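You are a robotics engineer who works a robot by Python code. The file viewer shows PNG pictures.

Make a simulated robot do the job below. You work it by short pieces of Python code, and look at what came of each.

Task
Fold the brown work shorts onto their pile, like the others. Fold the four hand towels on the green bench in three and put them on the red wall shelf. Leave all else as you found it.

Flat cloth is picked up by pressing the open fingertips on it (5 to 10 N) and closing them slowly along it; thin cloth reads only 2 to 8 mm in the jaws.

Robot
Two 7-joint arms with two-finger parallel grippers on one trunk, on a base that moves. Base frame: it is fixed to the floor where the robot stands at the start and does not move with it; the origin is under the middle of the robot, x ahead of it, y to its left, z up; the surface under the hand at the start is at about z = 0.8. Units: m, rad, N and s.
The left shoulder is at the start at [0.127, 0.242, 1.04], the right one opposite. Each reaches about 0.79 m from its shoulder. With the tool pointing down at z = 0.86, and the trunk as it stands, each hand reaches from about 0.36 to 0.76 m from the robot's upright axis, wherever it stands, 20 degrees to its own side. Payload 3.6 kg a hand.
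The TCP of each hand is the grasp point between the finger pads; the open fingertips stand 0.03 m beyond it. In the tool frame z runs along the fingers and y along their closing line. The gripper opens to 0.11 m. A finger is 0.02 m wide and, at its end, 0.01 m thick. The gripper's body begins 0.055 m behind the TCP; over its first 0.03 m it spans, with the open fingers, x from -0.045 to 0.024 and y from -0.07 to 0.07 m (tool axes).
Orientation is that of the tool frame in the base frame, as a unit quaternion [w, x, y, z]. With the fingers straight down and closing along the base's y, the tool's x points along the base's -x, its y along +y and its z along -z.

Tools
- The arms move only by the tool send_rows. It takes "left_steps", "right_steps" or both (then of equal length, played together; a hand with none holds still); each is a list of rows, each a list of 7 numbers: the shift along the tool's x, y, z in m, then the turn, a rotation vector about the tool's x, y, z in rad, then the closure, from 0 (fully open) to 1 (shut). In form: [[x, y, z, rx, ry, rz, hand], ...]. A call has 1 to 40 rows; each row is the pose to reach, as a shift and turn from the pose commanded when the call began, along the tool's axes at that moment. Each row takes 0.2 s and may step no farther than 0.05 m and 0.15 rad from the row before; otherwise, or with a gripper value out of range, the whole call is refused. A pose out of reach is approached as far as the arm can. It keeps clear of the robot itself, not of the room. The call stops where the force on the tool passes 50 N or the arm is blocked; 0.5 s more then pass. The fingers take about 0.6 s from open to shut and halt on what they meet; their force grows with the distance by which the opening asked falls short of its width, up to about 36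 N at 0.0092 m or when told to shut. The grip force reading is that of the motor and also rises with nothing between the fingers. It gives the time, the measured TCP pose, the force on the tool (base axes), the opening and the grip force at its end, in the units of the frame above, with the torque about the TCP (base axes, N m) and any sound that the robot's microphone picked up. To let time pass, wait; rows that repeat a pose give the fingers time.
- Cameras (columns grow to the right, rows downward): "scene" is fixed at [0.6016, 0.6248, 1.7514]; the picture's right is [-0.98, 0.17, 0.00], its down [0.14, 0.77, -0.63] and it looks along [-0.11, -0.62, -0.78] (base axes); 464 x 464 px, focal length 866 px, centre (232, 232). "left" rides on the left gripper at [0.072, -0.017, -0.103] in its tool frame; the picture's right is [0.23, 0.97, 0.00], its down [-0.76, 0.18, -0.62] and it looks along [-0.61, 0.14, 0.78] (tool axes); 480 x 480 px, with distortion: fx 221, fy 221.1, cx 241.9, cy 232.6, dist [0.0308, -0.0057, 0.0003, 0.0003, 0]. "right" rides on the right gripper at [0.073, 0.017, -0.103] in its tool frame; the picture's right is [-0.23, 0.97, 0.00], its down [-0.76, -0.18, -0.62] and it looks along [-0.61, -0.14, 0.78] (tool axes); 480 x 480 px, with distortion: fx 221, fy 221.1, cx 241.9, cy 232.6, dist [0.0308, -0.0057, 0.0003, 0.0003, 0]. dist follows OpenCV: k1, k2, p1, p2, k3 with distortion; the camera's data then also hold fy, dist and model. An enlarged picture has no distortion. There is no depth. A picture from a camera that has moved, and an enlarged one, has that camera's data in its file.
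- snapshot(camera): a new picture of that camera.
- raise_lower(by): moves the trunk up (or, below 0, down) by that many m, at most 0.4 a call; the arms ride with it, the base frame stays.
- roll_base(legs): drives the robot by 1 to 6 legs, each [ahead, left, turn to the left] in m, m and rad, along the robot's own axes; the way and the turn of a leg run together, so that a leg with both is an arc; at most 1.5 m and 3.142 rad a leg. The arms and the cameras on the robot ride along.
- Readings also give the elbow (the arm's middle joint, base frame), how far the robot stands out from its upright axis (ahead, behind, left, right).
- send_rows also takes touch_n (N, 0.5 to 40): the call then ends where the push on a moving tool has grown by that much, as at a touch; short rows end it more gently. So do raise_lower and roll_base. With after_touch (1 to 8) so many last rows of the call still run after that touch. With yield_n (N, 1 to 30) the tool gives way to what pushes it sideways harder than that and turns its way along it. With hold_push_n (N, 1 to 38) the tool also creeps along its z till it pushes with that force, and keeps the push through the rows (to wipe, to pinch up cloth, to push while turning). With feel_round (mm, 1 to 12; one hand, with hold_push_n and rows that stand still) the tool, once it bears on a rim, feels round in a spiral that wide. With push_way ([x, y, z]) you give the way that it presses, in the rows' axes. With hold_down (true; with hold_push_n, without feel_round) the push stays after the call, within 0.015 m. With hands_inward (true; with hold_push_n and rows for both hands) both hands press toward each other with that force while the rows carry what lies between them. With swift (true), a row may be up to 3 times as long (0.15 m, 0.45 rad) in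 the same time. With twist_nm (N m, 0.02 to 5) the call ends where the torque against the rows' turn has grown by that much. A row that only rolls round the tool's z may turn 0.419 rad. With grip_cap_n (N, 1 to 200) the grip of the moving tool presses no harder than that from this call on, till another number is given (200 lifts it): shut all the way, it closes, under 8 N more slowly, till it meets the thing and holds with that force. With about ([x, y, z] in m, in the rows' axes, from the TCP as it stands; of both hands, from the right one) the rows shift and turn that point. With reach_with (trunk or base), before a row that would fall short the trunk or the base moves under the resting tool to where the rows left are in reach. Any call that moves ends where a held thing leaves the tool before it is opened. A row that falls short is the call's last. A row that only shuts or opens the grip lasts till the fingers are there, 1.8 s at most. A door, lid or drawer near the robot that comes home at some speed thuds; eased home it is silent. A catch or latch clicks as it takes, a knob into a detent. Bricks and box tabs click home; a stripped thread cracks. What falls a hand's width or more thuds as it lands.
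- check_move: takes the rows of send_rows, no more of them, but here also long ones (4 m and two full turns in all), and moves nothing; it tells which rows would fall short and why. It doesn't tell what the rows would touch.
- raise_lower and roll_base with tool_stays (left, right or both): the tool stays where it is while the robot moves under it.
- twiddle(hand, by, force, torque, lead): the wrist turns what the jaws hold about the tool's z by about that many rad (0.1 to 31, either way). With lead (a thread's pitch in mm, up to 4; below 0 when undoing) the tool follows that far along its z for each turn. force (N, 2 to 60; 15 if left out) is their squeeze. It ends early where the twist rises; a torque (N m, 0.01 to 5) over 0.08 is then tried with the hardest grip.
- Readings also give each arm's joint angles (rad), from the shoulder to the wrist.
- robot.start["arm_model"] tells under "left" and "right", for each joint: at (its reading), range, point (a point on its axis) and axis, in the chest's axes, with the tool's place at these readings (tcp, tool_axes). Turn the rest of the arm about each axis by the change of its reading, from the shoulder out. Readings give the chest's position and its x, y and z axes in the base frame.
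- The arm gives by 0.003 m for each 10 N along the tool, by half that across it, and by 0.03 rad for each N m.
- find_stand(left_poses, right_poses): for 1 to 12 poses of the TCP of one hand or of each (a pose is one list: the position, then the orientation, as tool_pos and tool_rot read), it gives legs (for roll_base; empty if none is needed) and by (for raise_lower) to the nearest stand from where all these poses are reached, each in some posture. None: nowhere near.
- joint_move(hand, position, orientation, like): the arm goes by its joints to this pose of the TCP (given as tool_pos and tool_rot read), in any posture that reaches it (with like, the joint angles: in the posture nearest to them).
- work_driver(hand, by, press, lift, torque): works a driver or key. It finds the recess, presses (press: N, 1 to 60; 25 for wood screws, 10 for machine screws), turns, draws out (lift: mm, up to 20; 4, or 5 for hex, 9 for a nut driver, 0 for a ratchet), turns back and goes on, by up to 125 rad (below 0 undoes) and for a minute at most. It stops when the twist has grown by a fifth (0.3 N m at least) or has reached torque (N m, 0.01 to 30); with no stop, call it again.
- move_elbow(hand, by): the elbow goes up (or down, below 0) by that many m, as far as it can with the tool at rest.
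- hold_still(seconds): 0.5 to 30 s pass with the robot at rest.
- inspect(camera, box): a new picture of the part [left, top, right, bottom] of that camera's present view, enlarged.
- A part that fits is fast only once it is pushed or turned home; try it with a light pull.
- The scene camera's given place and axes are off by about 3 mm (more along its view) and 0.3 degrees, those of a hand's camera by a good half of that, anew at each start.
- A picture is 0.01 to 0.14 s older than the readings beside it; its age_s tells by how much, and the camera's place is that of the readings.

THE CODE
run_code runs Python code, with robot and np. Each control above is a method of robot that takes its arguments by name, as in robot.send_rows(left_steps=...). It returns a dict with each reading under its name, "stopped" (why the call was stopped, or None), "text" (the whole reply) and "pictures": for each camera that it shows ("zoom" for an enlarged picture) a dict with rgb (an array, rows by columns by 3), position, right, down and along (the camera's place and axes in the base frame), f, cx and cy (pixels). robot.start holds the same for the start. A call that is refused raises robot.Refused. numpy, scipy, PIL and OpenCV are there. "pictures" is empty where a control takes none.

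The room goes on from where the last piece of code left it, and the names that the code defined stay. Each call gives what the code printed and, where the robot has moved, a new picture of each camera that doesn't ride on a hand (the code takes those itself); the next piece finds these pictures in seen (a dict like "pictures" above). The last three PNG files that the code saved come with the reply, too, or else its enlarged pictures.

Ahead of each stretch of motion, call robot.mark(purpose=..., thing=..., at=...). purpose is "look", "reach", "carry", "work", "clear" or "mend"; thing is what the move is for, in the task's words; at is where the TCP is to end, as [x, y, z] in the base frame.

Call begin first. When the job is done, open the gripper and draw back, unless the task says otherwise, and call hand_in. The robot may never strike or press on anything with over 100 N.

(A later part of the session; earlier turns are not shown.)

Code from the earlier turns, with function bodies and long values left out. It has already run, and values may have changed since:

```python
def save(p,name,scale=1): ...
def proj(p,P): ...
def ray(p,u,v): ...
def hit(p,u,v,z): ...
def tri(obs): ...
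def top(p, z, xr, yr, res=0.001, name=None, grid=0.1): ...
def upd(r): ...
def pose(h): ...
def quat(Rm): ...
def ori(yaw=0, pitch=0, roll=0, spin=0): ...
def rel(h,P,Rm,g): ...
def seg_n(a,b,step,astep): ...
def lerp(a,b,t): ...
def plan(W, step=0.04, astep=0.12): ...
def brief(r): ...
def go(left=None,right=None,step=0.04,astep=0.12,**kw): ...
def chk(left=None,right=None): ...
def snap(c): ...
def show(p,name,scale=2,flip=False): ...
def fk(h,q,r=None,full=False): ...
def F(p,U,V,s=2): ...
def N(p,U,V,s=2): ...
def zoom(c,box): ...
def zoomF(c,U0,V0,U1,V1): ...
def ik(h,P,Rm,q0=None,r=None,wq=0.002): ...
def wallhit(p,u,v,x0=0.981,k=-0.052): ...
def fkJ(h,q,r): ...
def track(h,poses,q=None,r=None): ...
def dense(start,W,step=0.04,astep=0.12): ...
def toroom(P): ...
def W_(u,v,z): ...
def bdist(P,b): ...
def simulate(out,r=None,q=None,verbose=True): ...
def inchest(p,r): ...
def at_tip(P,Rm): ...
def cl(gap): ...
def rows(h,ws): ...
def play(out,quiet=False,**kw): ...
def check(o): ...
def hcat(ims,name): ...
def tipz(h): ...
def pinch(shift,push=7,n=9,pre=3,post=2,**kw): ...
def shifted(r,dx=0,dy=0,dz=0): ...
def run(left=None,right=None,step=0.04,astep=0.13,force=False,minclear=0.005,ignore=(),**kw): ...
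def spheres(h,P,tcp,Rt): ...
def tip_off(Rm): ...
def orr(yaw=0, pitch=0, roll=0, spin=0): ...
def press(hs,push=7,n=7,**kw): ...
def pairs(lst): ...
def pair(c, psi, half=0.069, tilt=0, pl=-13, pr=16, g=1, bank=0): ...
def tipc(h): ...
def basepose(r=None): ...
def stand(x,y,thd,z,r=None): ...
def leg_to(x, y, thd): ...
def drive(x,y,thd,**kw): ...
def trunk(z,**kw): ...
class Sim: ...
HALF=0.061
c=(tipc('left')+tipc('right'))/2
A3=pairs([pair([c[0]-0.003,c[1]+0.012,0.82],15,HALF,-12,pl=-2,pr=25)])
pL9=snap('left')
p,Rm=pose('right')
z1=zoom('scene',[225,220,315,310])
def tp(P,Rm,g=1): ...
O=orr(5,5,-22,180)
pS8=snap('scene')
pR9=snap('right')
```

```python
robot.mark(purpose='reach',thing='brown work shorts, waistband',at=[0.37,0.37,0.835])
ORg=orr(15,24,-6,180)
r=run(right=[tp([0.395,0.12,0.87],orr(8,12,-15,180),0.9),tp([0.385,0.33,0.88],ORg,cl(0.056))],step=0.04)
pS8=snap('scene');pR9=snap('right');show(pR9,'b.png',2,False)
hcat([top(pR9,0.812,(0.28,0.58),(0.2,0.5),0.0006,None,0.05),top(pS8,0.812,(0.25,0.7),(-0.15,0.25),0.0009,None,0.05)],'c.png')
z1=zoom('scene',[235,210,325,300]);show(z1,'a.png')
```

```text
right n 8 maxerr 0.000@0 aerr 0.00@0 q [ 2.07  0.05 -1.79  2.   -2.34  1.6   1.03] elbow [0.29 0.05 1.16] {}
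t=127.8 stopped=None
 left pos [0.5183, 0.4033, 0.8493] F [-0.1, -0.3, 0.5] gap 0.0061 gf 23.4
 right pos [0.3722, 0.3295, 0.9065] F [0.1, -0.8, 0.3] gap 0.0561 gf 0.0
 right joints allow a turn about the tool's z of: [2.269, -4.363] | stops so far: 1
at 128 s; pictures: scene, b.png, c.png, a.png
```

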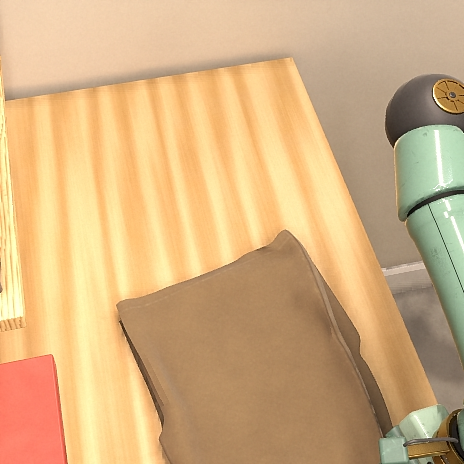

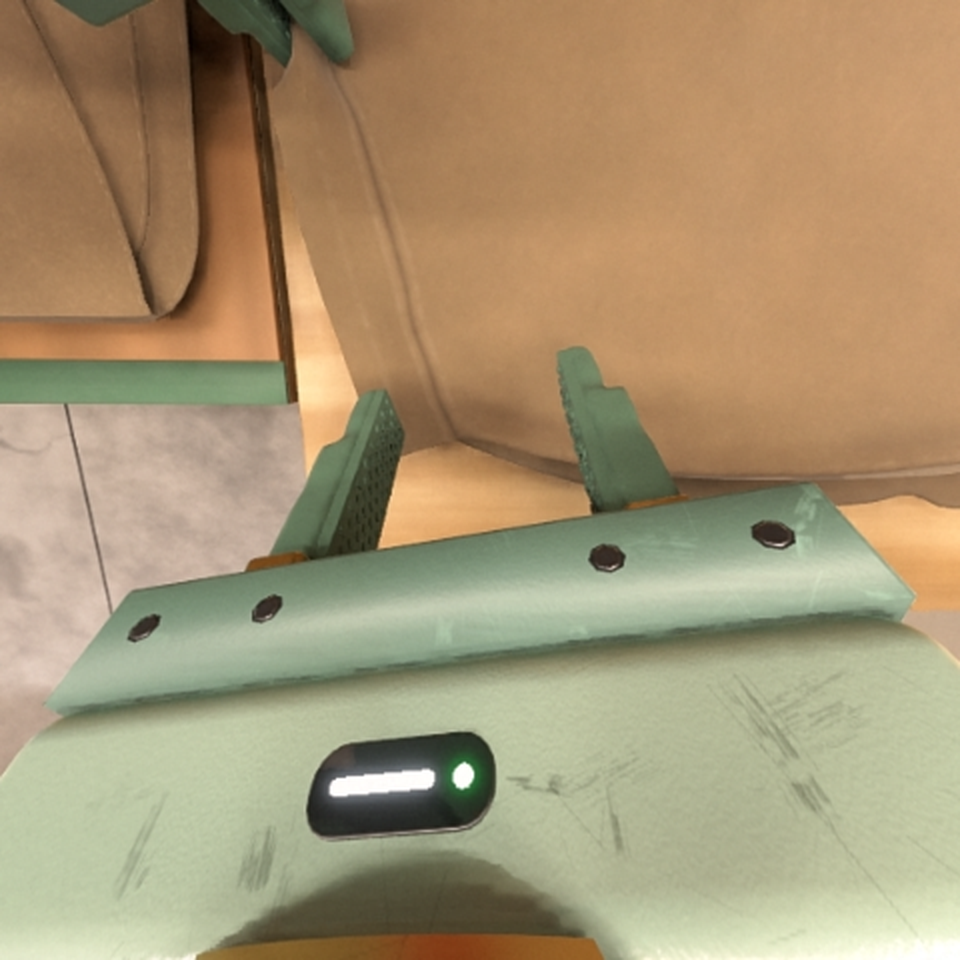

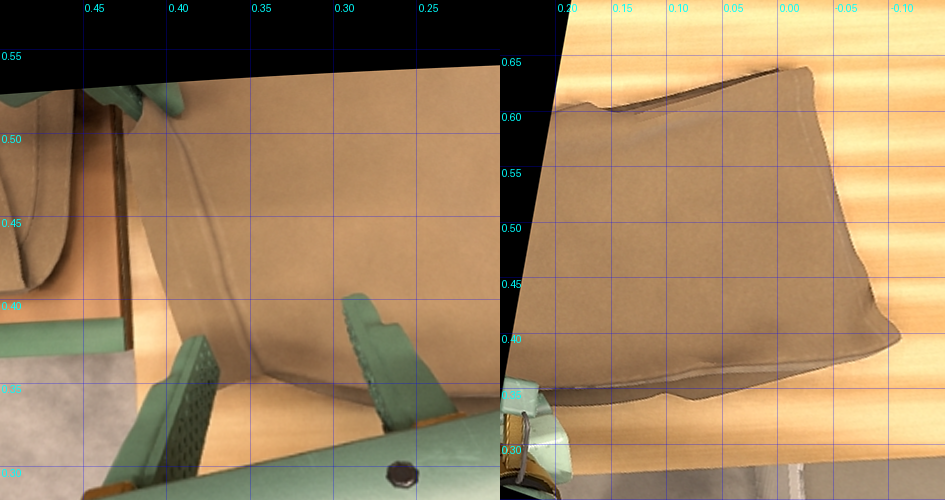

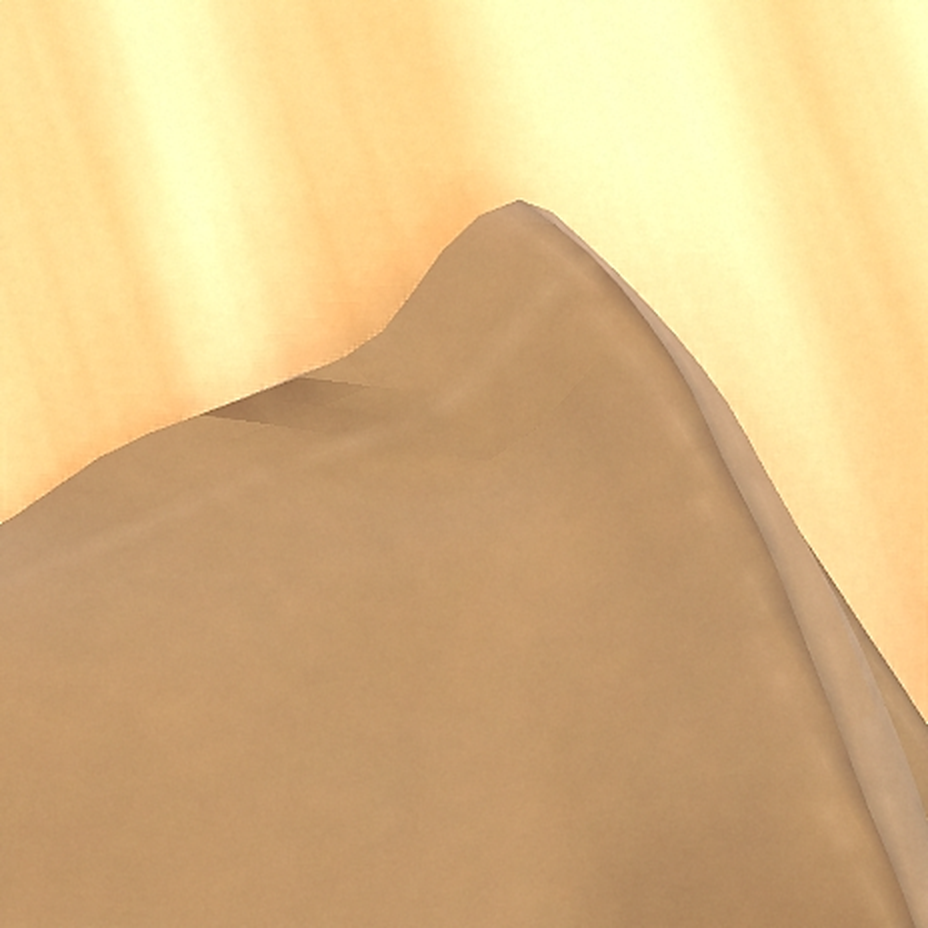

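```python
r=run(right=[tp([0.379,0.366,0.845],ORg,cl(0.056)),tp([0.379,0.367,0.820],ORg,cl(0.056))],step=0.03,quiet=True)
robot.mark(purpose='work',thing='brown work shorts, pinch up the waistband',at=[0.375,0.35,0.835])
r=press(['right'],8,6,quiet=True); print(tipc('right'))
r=pinch({'right':[0.0044,-0.0154,0]},push=8,pre=1); print(tipc('left'),tipc('right'))
pR9=snap('right');show(pR9,'b.png',2,False)
```

```text
right n 3 maxerr 0.000@0 aerr 0.00@0 q [ 1.94 -0.1  -1.88  1.9  -2.46  1.58  1.12] elbow [0.31 0.09 1.11] {}
 arms (0.043, 'box', 'cam', 2)
[0.38362008 0.36734024 0.80925001]
t=133.1 stopped=None
 left pos [0.5178, 0.4039, 0.8494] F [-0.3, 0.0, 0.3] gap 0.0061 gf 23.7
 right pos [0.3767, 0.3535, 0.8384] F [0.9, 2.0, 9.9] gap 0.0082 gf 29.2
 left_mean force: [-0.26, -0.09, 0.35] | right_mean force: [0.63, 2.37, 11.39] | right joints allow a turn about the tool's z of: [2.269, -4.538] | stops so far: 1
[0.51839136 0.39754084 0.82008769] [0.38932178 0.35386164 0.81118677]
at 133 s; pictures: scene, b.png
```

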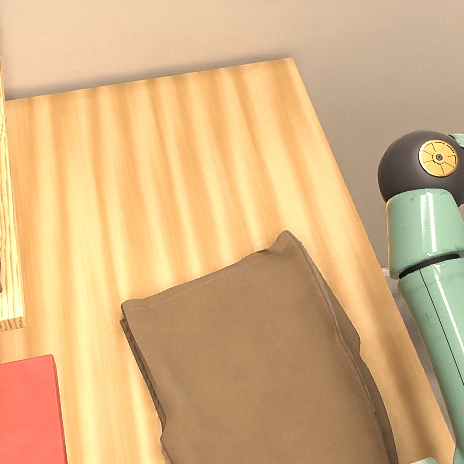

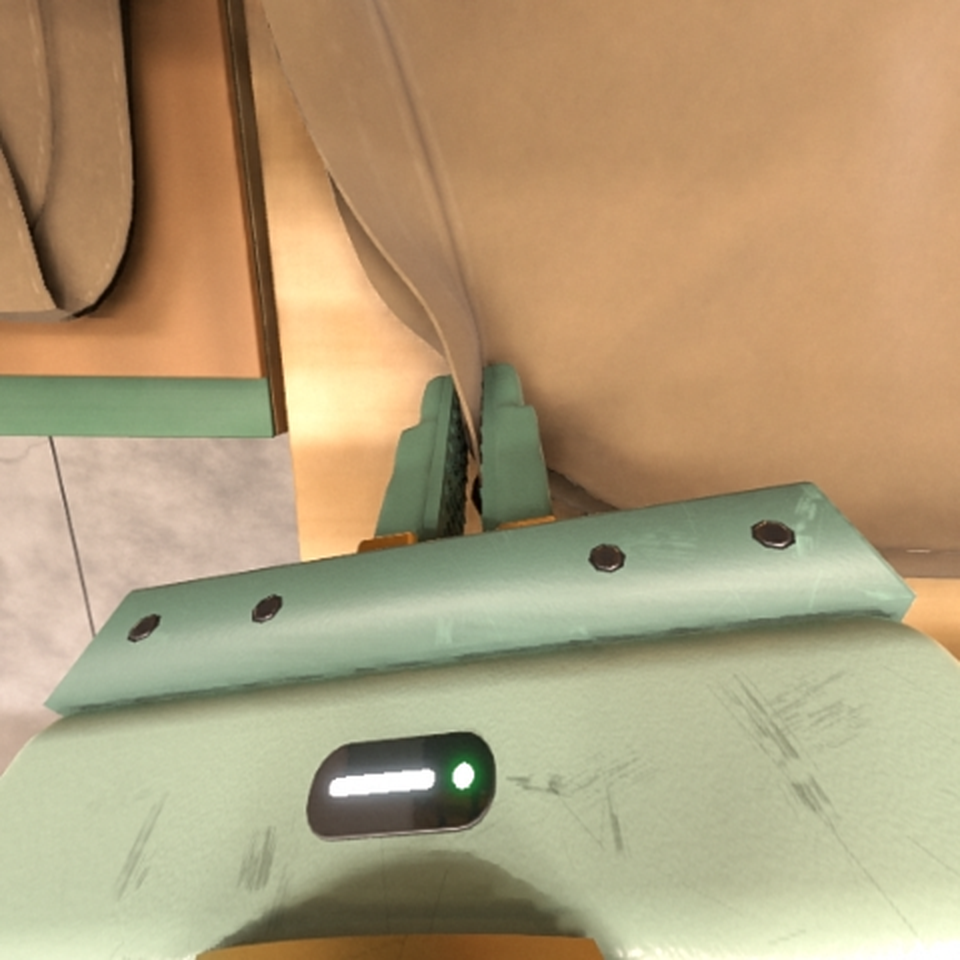

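```python
c0=(tipc('left')+tipc('right'))/2; HALF=np.linalg.norm((tipc('left')-tipc('right'))[:2])/2-0.001; print(c0,HALF)
av=np.array([0.262,-0.965,0])
def fp(s,h,tilt,pl,psi=17): 
    c=c0+av*s; c[2]=0.812+h; return pair(c,psi,HALF,tilt,pl=pl,pr=pl+26)
B1=pairs([fp(0.012,0.05,-8,0,18),fp(0.06,0.125,0,4,17)])
B2=pairs([fp(0.37,0.095,22,6,16),fp(0.42,0.03,34,6,15.5)])
S_=Sim(); S_.go(**B1); b,_=basepose(); S_.stand(b[0]+0.26*av[0],b[1]+0.26*av[1]); S_.stand(-0.01,0.10,-32,stay=True); S_.go(**B2);
```

```text
[0.45385657 0.37570124 0.81563723] 0.06713007685259134
left n 5 maxerr 0.000@4 aerr 0.00@2 q [ 1.86  0.39 -1.4   1.45  2.29 -2.19 -0.79] elbow [0.41 0.6  1.1 ] {}
right n 5 maxerr 0.000@2 aerr 0.00@3 q [ 2.11  0.28 -1.69  2.1  -2.31  1.51  0.95] elbow [ 0.27 -0.02  1.17] {}
 arms (0.036, 'box', 'cam', 1)
stand [ 1.000e-02  1.100e-01 -1.299e+01  1.090e+00] err 0.000 {'left': [0.6, 0.09, 0.97], 'right': [0.46, 0.04, 0.96]}
left n 1 maxerr 0.000@0 aerr 0.00@0 q [ 1.86  0.39 -1.4   1.45  2.29 -2.19 -0.79] elbow [0.48 0.35 1.1 ] {}
right n 1 maxerr 0.000@0 aerr 0.00@0 q [ 2.11  0.28 -1.69  2.1  -2.31  1.51  0.95] elbow [ 0.34 -0.27  1.17] {}
 arms (0.04, 'box', 'cam', 0)
stand [-1.00e-02  1.00e-01 -3.20e+01  1.09e+00] err 0.000 {'left': [0.6, 0.09, 0.97], 'right': [0.46, 0.04, 0.96]}
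left n 1 maxerr 0.000@0 aerr 0.00@0 q [ 1.87  1.   -1.41  1.81  2.36 -2.21 -0.7 ] elbow [0.51 0.35 1.1 ] {}
right n 1 maxerr 0.000@0 aerr 0.00@0 q [ 2.06 -0.18 -1.63  1.64 -2.2   1.39  0.67] elbow [ 0.25 -0.25  1.15] {}
 arms (0.04, 'box', 'cam', 0)
left n 6 maxerr 0.000@4 aerr 0.00@2 q [ 1.78  0.2  -1.75  0.78  2.52 -2.59 -0.73] elbow [0.49 0.11 1.07] {'wood': (0.049, 'wrist', 2)}
right n 6 maxerr 0.000@5 aerr 0.00@2 q [ 1.53  0.23 -1.48  1.56 -1.88  0.97  0.31] elbow [ 0.19 -0.36  1.  ] {}
 arms (0.041, 'box', 'cam', 0)
at 133 s; pictures: none, as the robot has not moved
```

```python
robot.mark(purpose='work',thing='brown work shorts, fold the waist onto the hems',at=[0.63,-0.02,0.87])
r=run(**B1,step=0.025,quiet=True)
b,_=basepose(); drive(b[0]+0.26*av[0],b[1]+0.26*av[1],np.degrees(b[2])); drive(-0.01,0.10,-32,tool_stays='both')
print(tipc('left'),tipc('right'))
r=run(**B2,step=0.02)
pS8=snap('scene');pL9=snap('left');pR9=snap('right');show(pL9,'a.png',2,False);show(pR9,'b.png',2,False);show(pS8,'c.png')
```

```text
left n 7 maxerr 0.000@6 aerr 0.00@3 q [ 1.86  0.39 -1.4   1.45  2.29 -2.19 -0.79] elbow [0.41 0.6  1.1 ] {}
right n 7 maxerr 0.000@3 aerr 0.00@5 q [ 2.11  0.28 -1.69  2.1  -2.31  1.51  0.95] elbow [ 0.27 -0.02  1.17] {}
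 arms (0.036, 'box', 'cam', 2)
base [0.009 0.111] -13.2 z 1.0904 stopped None []
base [-0.009  0.1  ] -32.1 z 1.0905 stopped None []
[0.60250643 0.07907888 0.93637731] [0.47344451 0.03861898 0.93322073]
left n 9 maxerr 0.000@8 aerr 0.00@8 q [ 1.79  0.2  -1.77  0.79  2.53 -2.58 -0.74] elbow [0.49 0.11 1.07] {'wood': (0.049, 'wrist', 3)}
right n 9 maxerr 0.000@3 aerr 0.00@3 q [ 1.52  0.22 -1.47  1.56 -1.89  0.98  0.31] elbow [ 0.19 -0.36  1.  ] {}
 arms (0.04, 'box', 'cam', 0)
t=144.6 stopped=None
 left pos [0.6302, -0.0282, 0.8673] F [0.2, 0.5, 0.9] gap 0.0058 gf 22.9
 right pos [0.4873, -0.0654, 0.8627] F [0.4, 0.1, 0.0] gap 0.0071 gf 25.7
 left joints allow a turn about the tool's z of: [2.443, -4.189] | right joints allow a turn about the tool's z of: [3.316, -3.316] | stops so far: 1
at 146 s; pictures: scene, a.png, b.png, c.png
```

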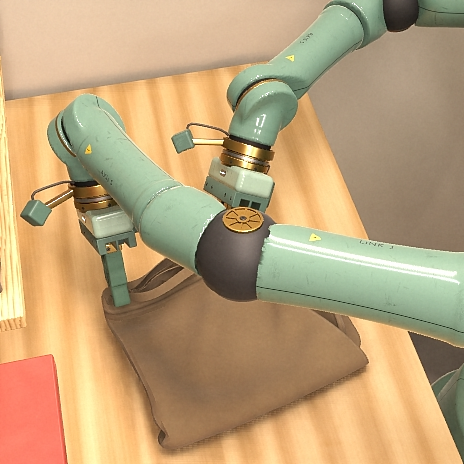

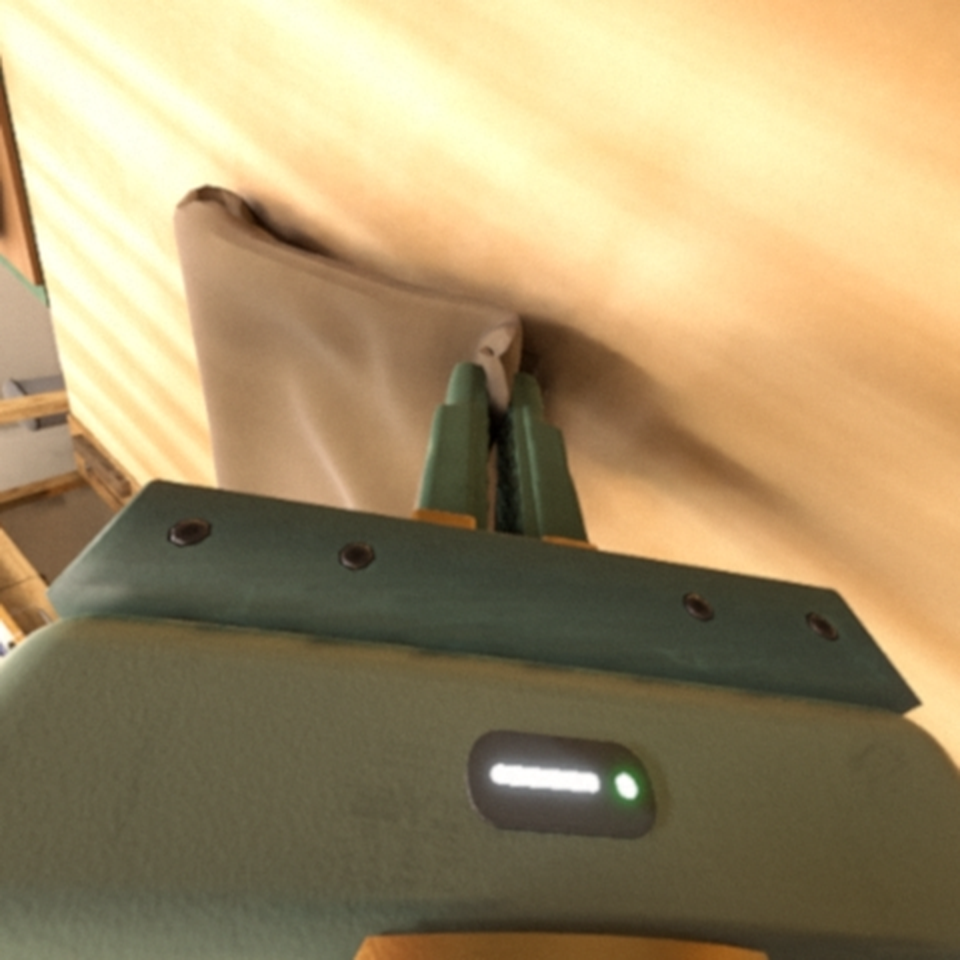

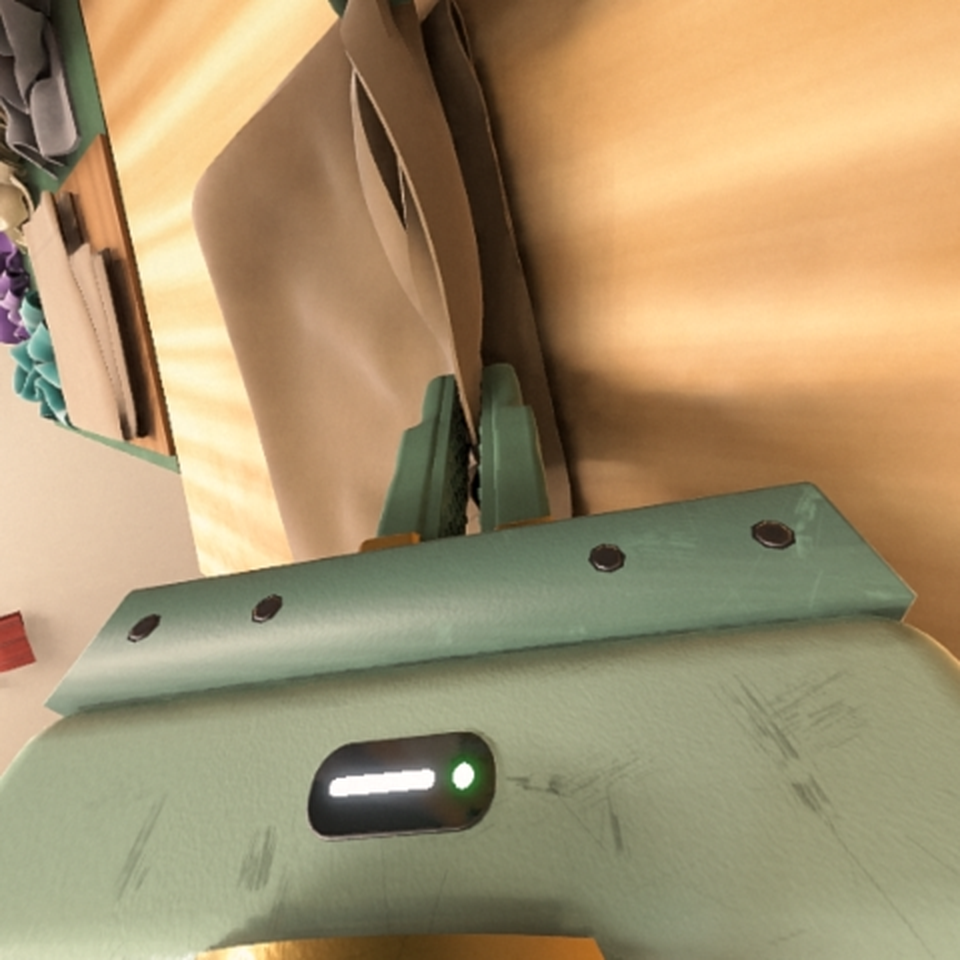

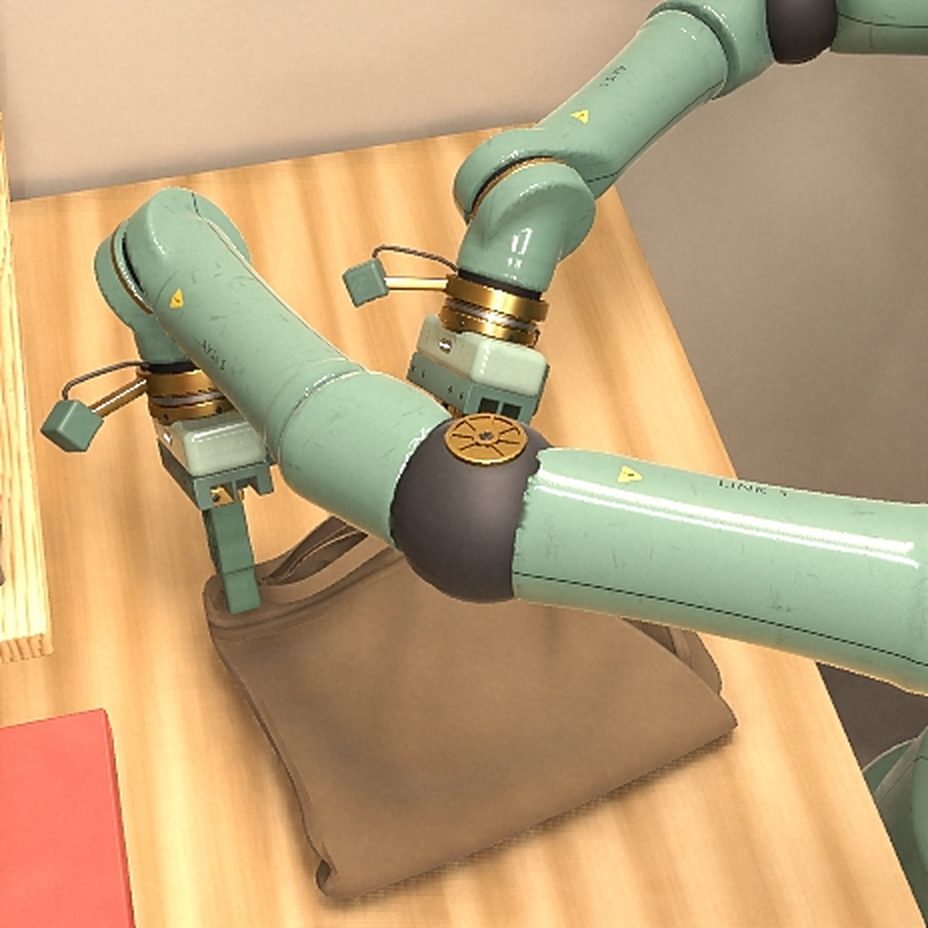

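```python
pLb=pL9;pRb=pR9
robot.mark(purpose='clear',thing='brown work shorts',at=[0.56,0.08,0.96])
def fg(s,h,tilt,pl,g,psi=15.5):
    c=c0+av*s; c[2]=0.812+h; return pair(c,psi,HALF,tilt,pl=pl,pr=pl+26,g=g)
B3=pairs([fg(0.424,0.028,34,6,0.8),fg(0.445,0.032,30,8,0.65),fg(0.465,0.045,20,10,0.55),fg(0.43,0.11,8,10,0.4)])
r=run(**B3,step=0.025)
pS8=snap('scene');pL9=snap('left');pR9=snap('right');show(pL9,'a.png',2,False);show(pR9,'b.png',2,False);top(pS8,0.825,(0.25,0.75),(-0.2,0.25),0.0006,'c.png',0.05)
for U,V in [(72,430),(10,505),(130,490),(75,470)]:
    print([np.round(hit(*N(pLb,U,V),z),2) for z in (0,0.4)])
```

```text
left n 8 maxerr 0.000@4 aerr 0.00@4 q [ 1.92  0.56 -1.56  1.39  2.29 -2.26 -0.7 ] elbow [0.52 0.22 1.11] {}
right n 8 maxerr 0.000@0 aerr 0.00@0 q [ 1.86  0.16 -1.58  1.74 -2.24  1.21  0.57] elbow [ 0.21 -0.35  1.1 ] {}
 arms (0.042, 'box', 'cam', 0)
t=148.8 stopped=None
 left pos [0.6274, -0.0274, 0.9511] F [-0.2, 0.3, -0.1] gap 0.0663 gf 0.0
 right pos [0.4857, -0.0659, 0.9463] F [0.4, -0.6, 0.2] gap 0.0663 gf 0.0
 left joints allow a turn about the tool's z of: [2.618, -4.189] | right joints allow a turn about the tool's z of: [2.967, -3.84] | stops so far: 1
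[array([-2.09,  2.67,  0.  ]), array([-0.93,  1.54,  0.4 ])]
[array([-4.68,  4.35,  0.  ]), array([-2.46,  2.53,  0.4 ])]
[array([-2.03,  2.02,  0.  ]), array([-0.9 ,  1.16,  0.4 ])]
[array([-2.53,  2.72, -0.  ]), array([-1.19,  1.57,  0.4 ])]
at 149 s; pictures: scene, a.png, b.png, c.png
```

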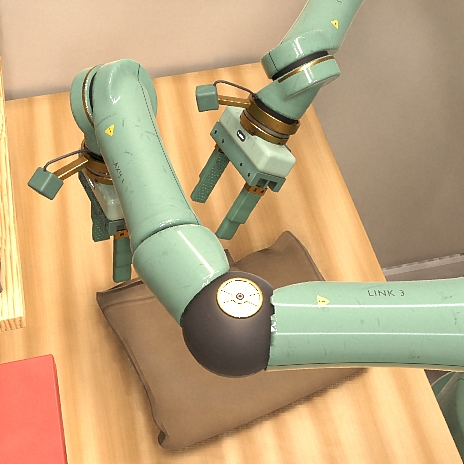

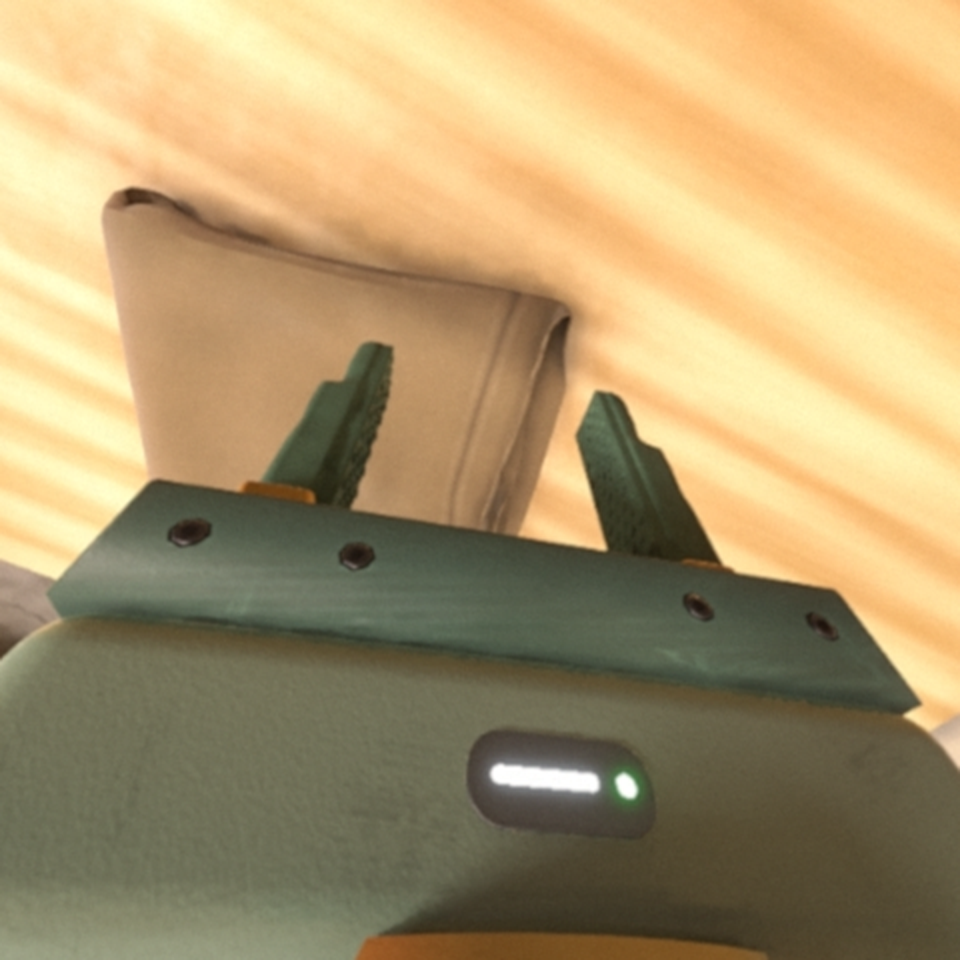

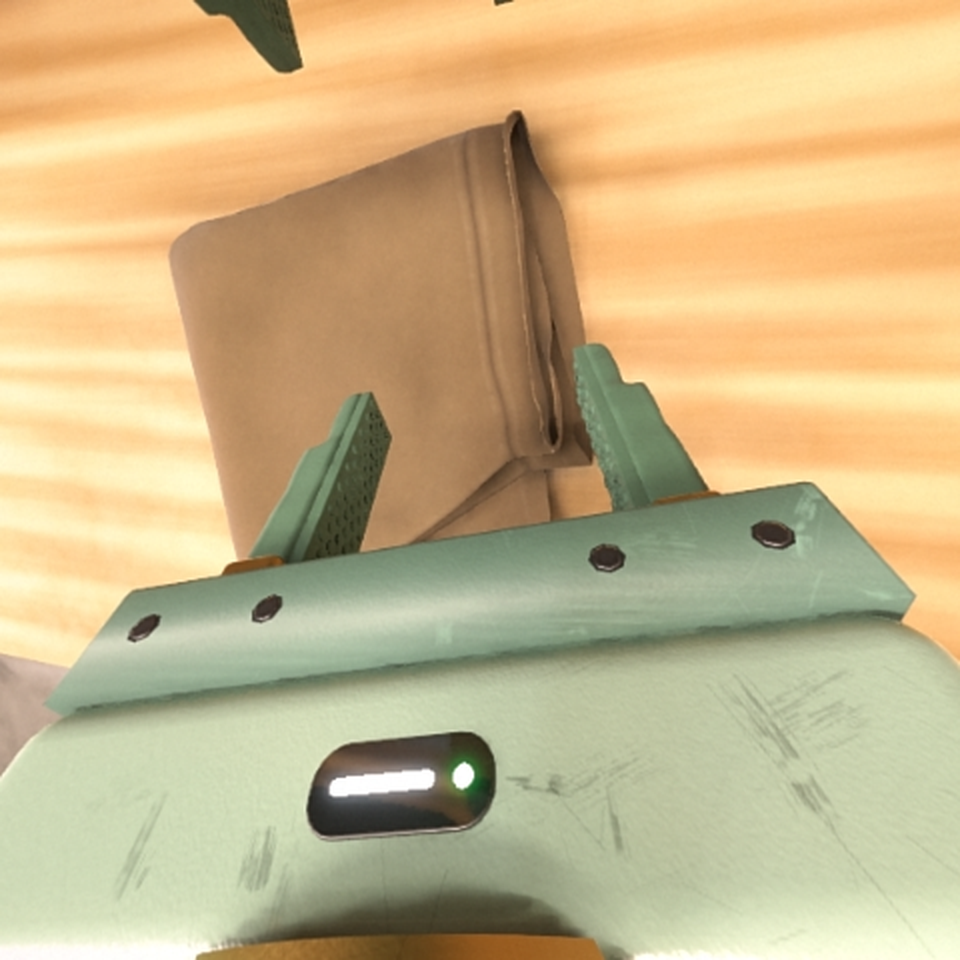

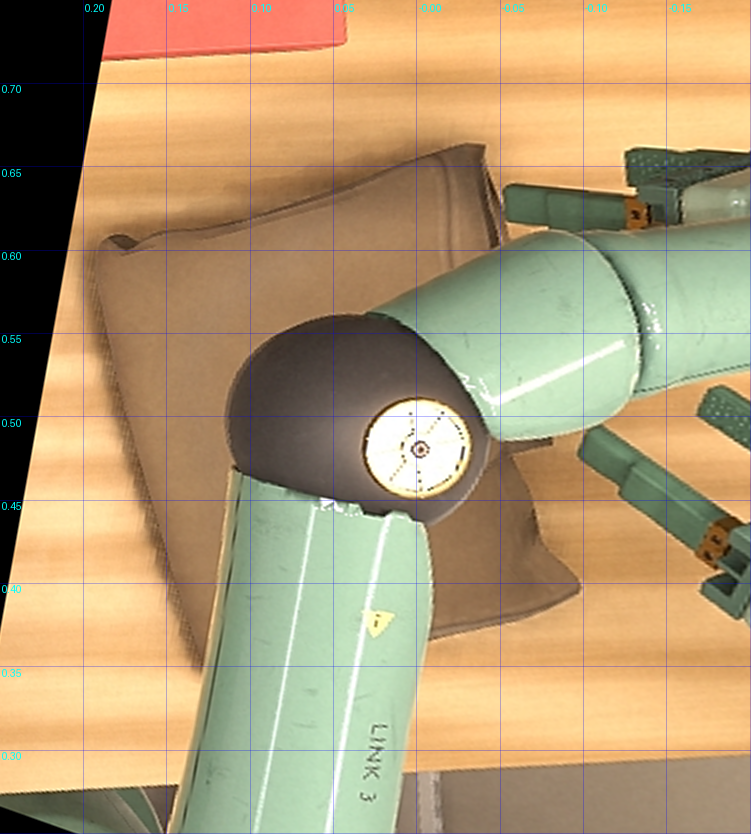

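```python
pf=np.array([0.60,0.192,0]);pn=np.array([0.345,0.128,0]); fd=(pf-pn)/np.linalg.norm(pf-pn); av=np.array([fd[1],-fd[0],0]); psi=np.degrees(np.arctan2(fd[1],fd[0])); print(psi)
cg=(pf+pn)/2+av*0.029; HALF=0.094
def gp(z,g=cl(0.07),s=0): 
    c=cg+av*s; c[2]=z; return pair(c,psi,HALF,-11,pl=0,pr=16,g=g)
S_=Sim(); S_.stand(-0.04,0.2,-22)
G1=pairs([gp(0.90),gp(0.84)]); S_.go(**G1)
G2=pairs([pair([0.47,0.14,0.90],20,HALF,-11,pl=0,pr=16),pair([0.43,0.17,1.0],48,HALF,-15,pl=-5,pr=13),pair([0.42,0.20,1.02],71,HALF,-30,pl=-8,pr=10)]); S_.go(**G2)
S_.stand(z=1.17); S_.stand(-0.17,0.60,3)
G3=pairs([pair([0.56,0.605,1.10],93,HALF,-55,pl=-8,pr=10),pair([0.645,0.605,1.085],93,HALF,-62,pl=-8,pr=10)]); S_.go(**G3)
G4=pairs([pair([0.61,0.605,1.02],93,HALF,-62,pl=-8,pr=10),pair([0.52,0.605,0.93],93,HALF,-62,pl=-8,pr=10),pair([0.43,0.605,0.87],93,HALF,-55,pl=-8,pr=10)]); S_.go(**G4);
```

```text
14.089099338092295
stand [ -0.04   0.2  -22.     1.09] err 0.000 {'left': [0.61, 0.19, 0.95], 'right': [0.48, 0.12, 0.95]}
left n 1 maxerr 0.000@0 aerr 0.00@0 q [ 1.92  0.56 -1.56  1.39  2.29 -2.27 -0.7 ] elbow [0.46 0.41 1.11] {}
right n 1 maxerr 0.000@0 aerr 0.00@0 q [ 1.86  0.16 -1.57  1.74 -2.25  1.22  0.57] elbow [ 0.25 -0.2   1.1 ] {}
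 arms (0.048, 'box', 'cam', 0)
left n 7 maxerr 0.000@6 aerr 0.00@4 q [ 1.55  0.72 -1.28  1.65  1.95 -1.82 -1.05] elbow [0.45 0.46 1.03] {}
right n 7 maxerr 0.000@0 aerr 0.00@0 q [ 2.   -0.05 -1.83  1.87 -2.3   1.64  0.83] elbow [ 0.27 -0.14  1.13] {}
 arms (0.049, 'box', 'cam', 0)
left n 10 maxerr 0.016@9 aerr 0.05@9 q [ 2.11  1.32 -1.29  2.42  2.27 -1.89  0.17] elbow [0.35 0.62 1.12] {}
right n 10 maxerr 0.000@1 aerr 0.00@2 q [ 2.4   0.11 -1.62  2.01 -2.06  1.56 -0.17] elbow [ 0.21 -0.17  1.26] {}
 arms (0.054, 'box', 'cam', 3)
stand [ -0.04   0.2  -22.     1.17] err 0.000 {'left': [0.45, 0.3, 1.13], 'right': [0.37, 0.11, 1.13]}
left n 1 maxerr 0.000@0 aerr 0.00@0 q [ 2.02  1.27 -1.34  2.33  2.2  -1.86  0.11] elbow [0.34 0.62 1.21] {}
right n 1 maxerr 0.000@0 aerr 0.00@0 q [ 2.31  0.12 -1.67  1.94 -2.04  1.51 -0.23] elbow [ 0.19 -0.16  1.33] {}
stand [-0.17  0.6   3.    1.17] err 0.000 {'left': [0.24, 0.89, 1.13], 'right': [0.24, 0.69, 1.13]}
left n 1 maxerr 0.000@0 aerr 0.00@0 q [ 2.02  1.27 -1.34  2.33  2.2  -1.86  0.11] elbow [-0.01  1.14  1.21] {}
right n 1 maxerr 0.000@0 aerr 0.00@0 q [ 2.31  0.12 -1.67  1.94 -2.04  1.51 -0.23] elbow [0.19 0.37 1.33] {}
left n 12 maxerr 0.000@11 aerr 0.00@11 q [ 1.7   0.16 -1.4   0.93  0.95 -0.97 -0.38] elbow [0.21 0.88 1.16] {}
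right n 12 maxerr 0.000@11 aerr 0.00@11 q [ 1.91  0.36 -1.85  1.06 -2.32  0.67 -0.69] elbow [0.23 0.3  1.21] {}
 arms (0.058, 'box', 'cam', 11)
left n 9 maxerr 0.000@0 aerr 0.00@0 q [ 1.22  0.52 -1.51  1.85  0.55 -1.43  0.32] elbow [0.14 0.99 1.03] {'pile': (0.047, 'body', 7)}
right n 9 maxerr 0.022@8 aerr 0.19@8 q [ 1.77  0.61 -2.05  1.83 -2.82  0.96 -0.18] elbow [0.2  0.22 1.16] {}
 arms (0.058, 'box', 'cam', 2)
at 149 s; pictures: none, as the robot has not moved
```

```python
robot.mark(purpose='reach',thing='folded brown work shorts',at=[0.573,0.155,0.85])
drive(-0.04,0.2,-22)
r=run(**pairs([gp(0.875)]),step=0.035)
pS8=snap('scene');pL9=snap('left');pR9=snap('right');show(pL9,'a.png',2,False);show(pR9,'b.png',2,False)
hcat([top(pL9,0.818,(0.3,0.7),(-0.05,0.25),0.0007,None,0.05),top(pR9,0.818,(0.3,0.7),(-0.05,0.25),0.0007,None,0.05)],'c.png')
```

```text
base [-0.04  0.2 ] -22.1 z 1.0908 stopped None []
left n 5 maxerr 0.000@0 aerr 0.00@4 q [ 1.63  0.72 -1.28  1.66  2.05 -1.88 -1.01] elbow [0.45 0.46 1.05] {}
right n 5 maxerr 0.000@0 aerr 0.00@0 q [ 2.06 -0.04 -1.77  1.88 -2.24  1.68  0.78] elbow [ 0.27 -0.14  1.15] {}
 arms (0.048, 'box', 'cam', 0)
t=152.4 stopped=None
 left pos [0.5693, 0.1597, 0.9037] F [-0.1, 0.3, 0.5] gap 0.0694 gf 0.1
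 right pos [0.3788, 0.1116, 0.9036] F [0.5, -0.7, 0.1] gap 0.0694 gf 0.0
 left joints allow a turn about the tool's z of: [2.443, -4.538] | right joints allow a turn about the tool's z of: [2.618, -4.014] | stops so far: 1
at 152 s; pictures: scene, a.png, b.png, c.png
```

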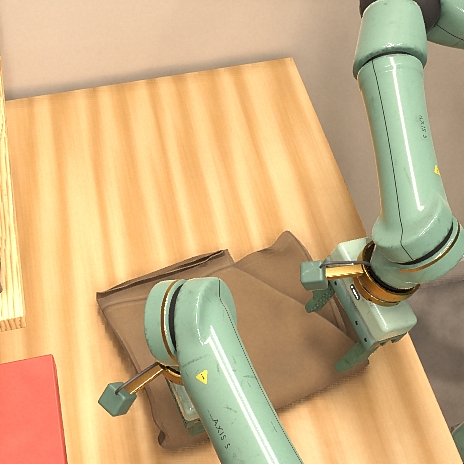

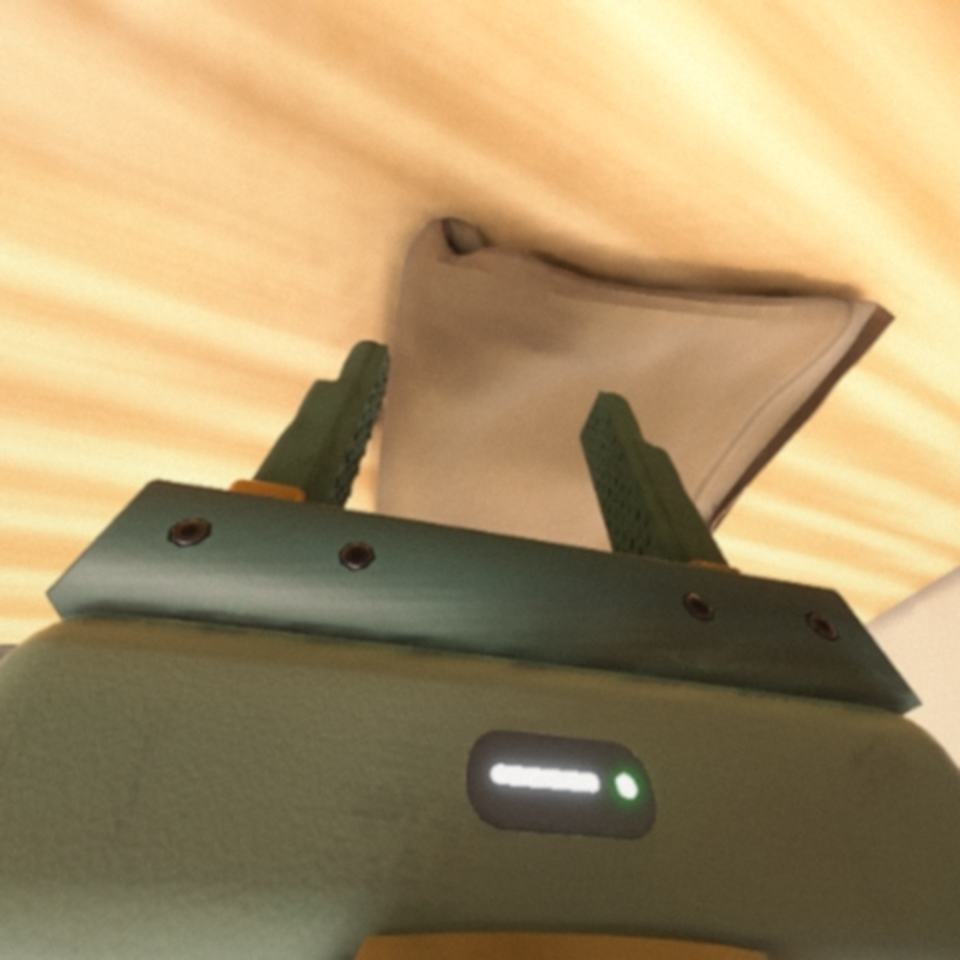

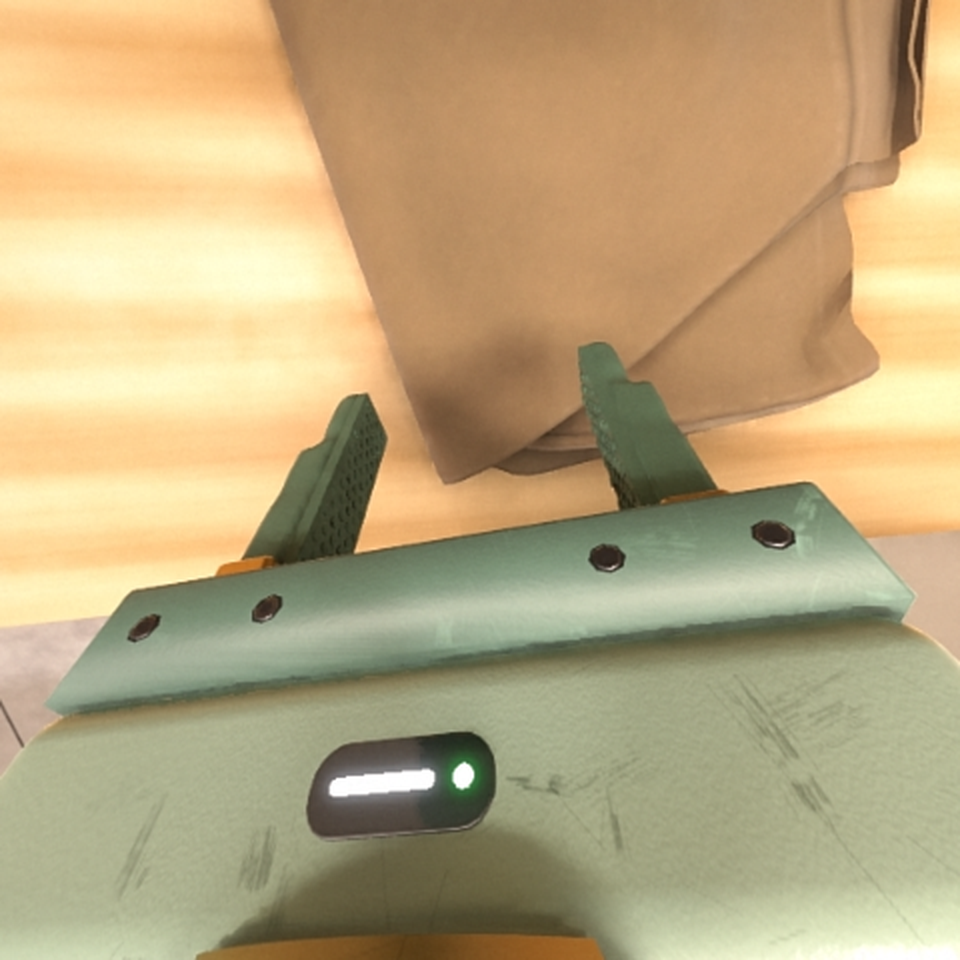

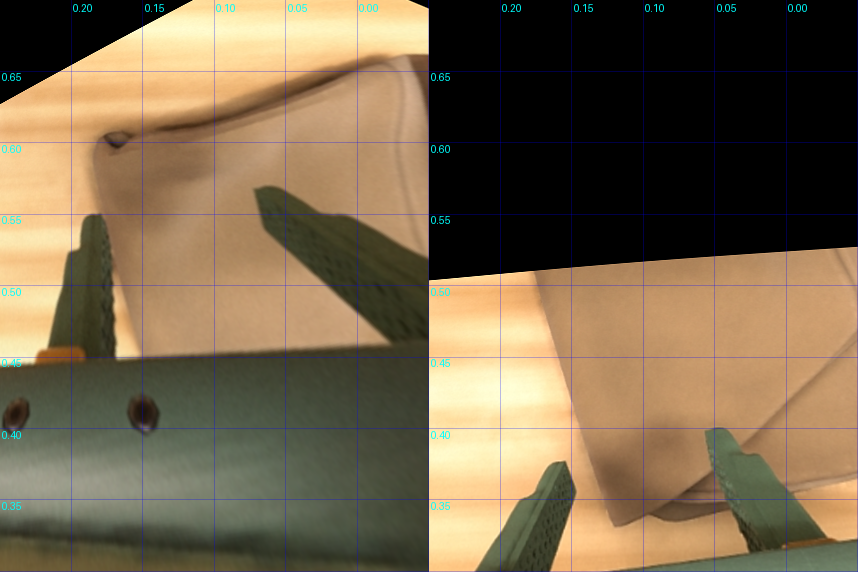

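```python
cg=cg+np.array([-0.003,0.001,0]); HALF=0.096
r=run(**pairs([gp(0.828)]),step=0.025,quiet=True)
robot.mark(purpose='work',thing='folded brown work shorts, pinch the cross fold',at=[0.575,0.14,0.84])
r=press(['left','right'],8,7,quiet=True); print(tipc('left'),tipc('right'))
r=pinch({'left':av*0.016,'right':av*0.016},push=8,pre=1); print(tipc('left'),tipc('right'))
pL9=snap('left');pR9=snap('right');show(pL9,'a.png',2,False);show(pR9,'b.png',2,False)
```

```text
left n 2 maxerr 0.000@0 aerr 0.00@1 q [ 1.53  0.73 -1.29  1.66  1.93 -1.79 -1.06] elbow [0.45 0.46 1.02] {}
right n 2 maxerr 0.000@0 aerr 0.00@1 q [ 1.97 -0.06 -1.85  1.88 -2.33  1.63  0.85] elbow [ 0.27 -0.14  1.12] {}
[0.57020269 0.15299498 0.81076165] [0.38811997 0.10836199 0.81252492]
t=157.9 stopped=None
 left pos [0.5725, 0.1432, 0.8391] F [-2.8, 2.7, 9.4] gap 0.0109 gf 35.6
 right pos [0.384, 0.097, 0.8408] F [1.7, 2.4, 8.4] gap 0.0099 gf 34.0
 left_mean force: [-2.45, 2.53, 9.23] | right_mean force: [1.61, 2.47, 9.36] | left joints allow a turn about the tool's z of: [1.92, -4.189] | right joints allow a turn about the tool's z of: [2.443, -4.189] | stops so far: 1
[0.57401579 0.1376075  0.80966488] [0.39331985 0.09400618 0.81244198]
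at 158 s; pictures: scene, a.png, b.png
```

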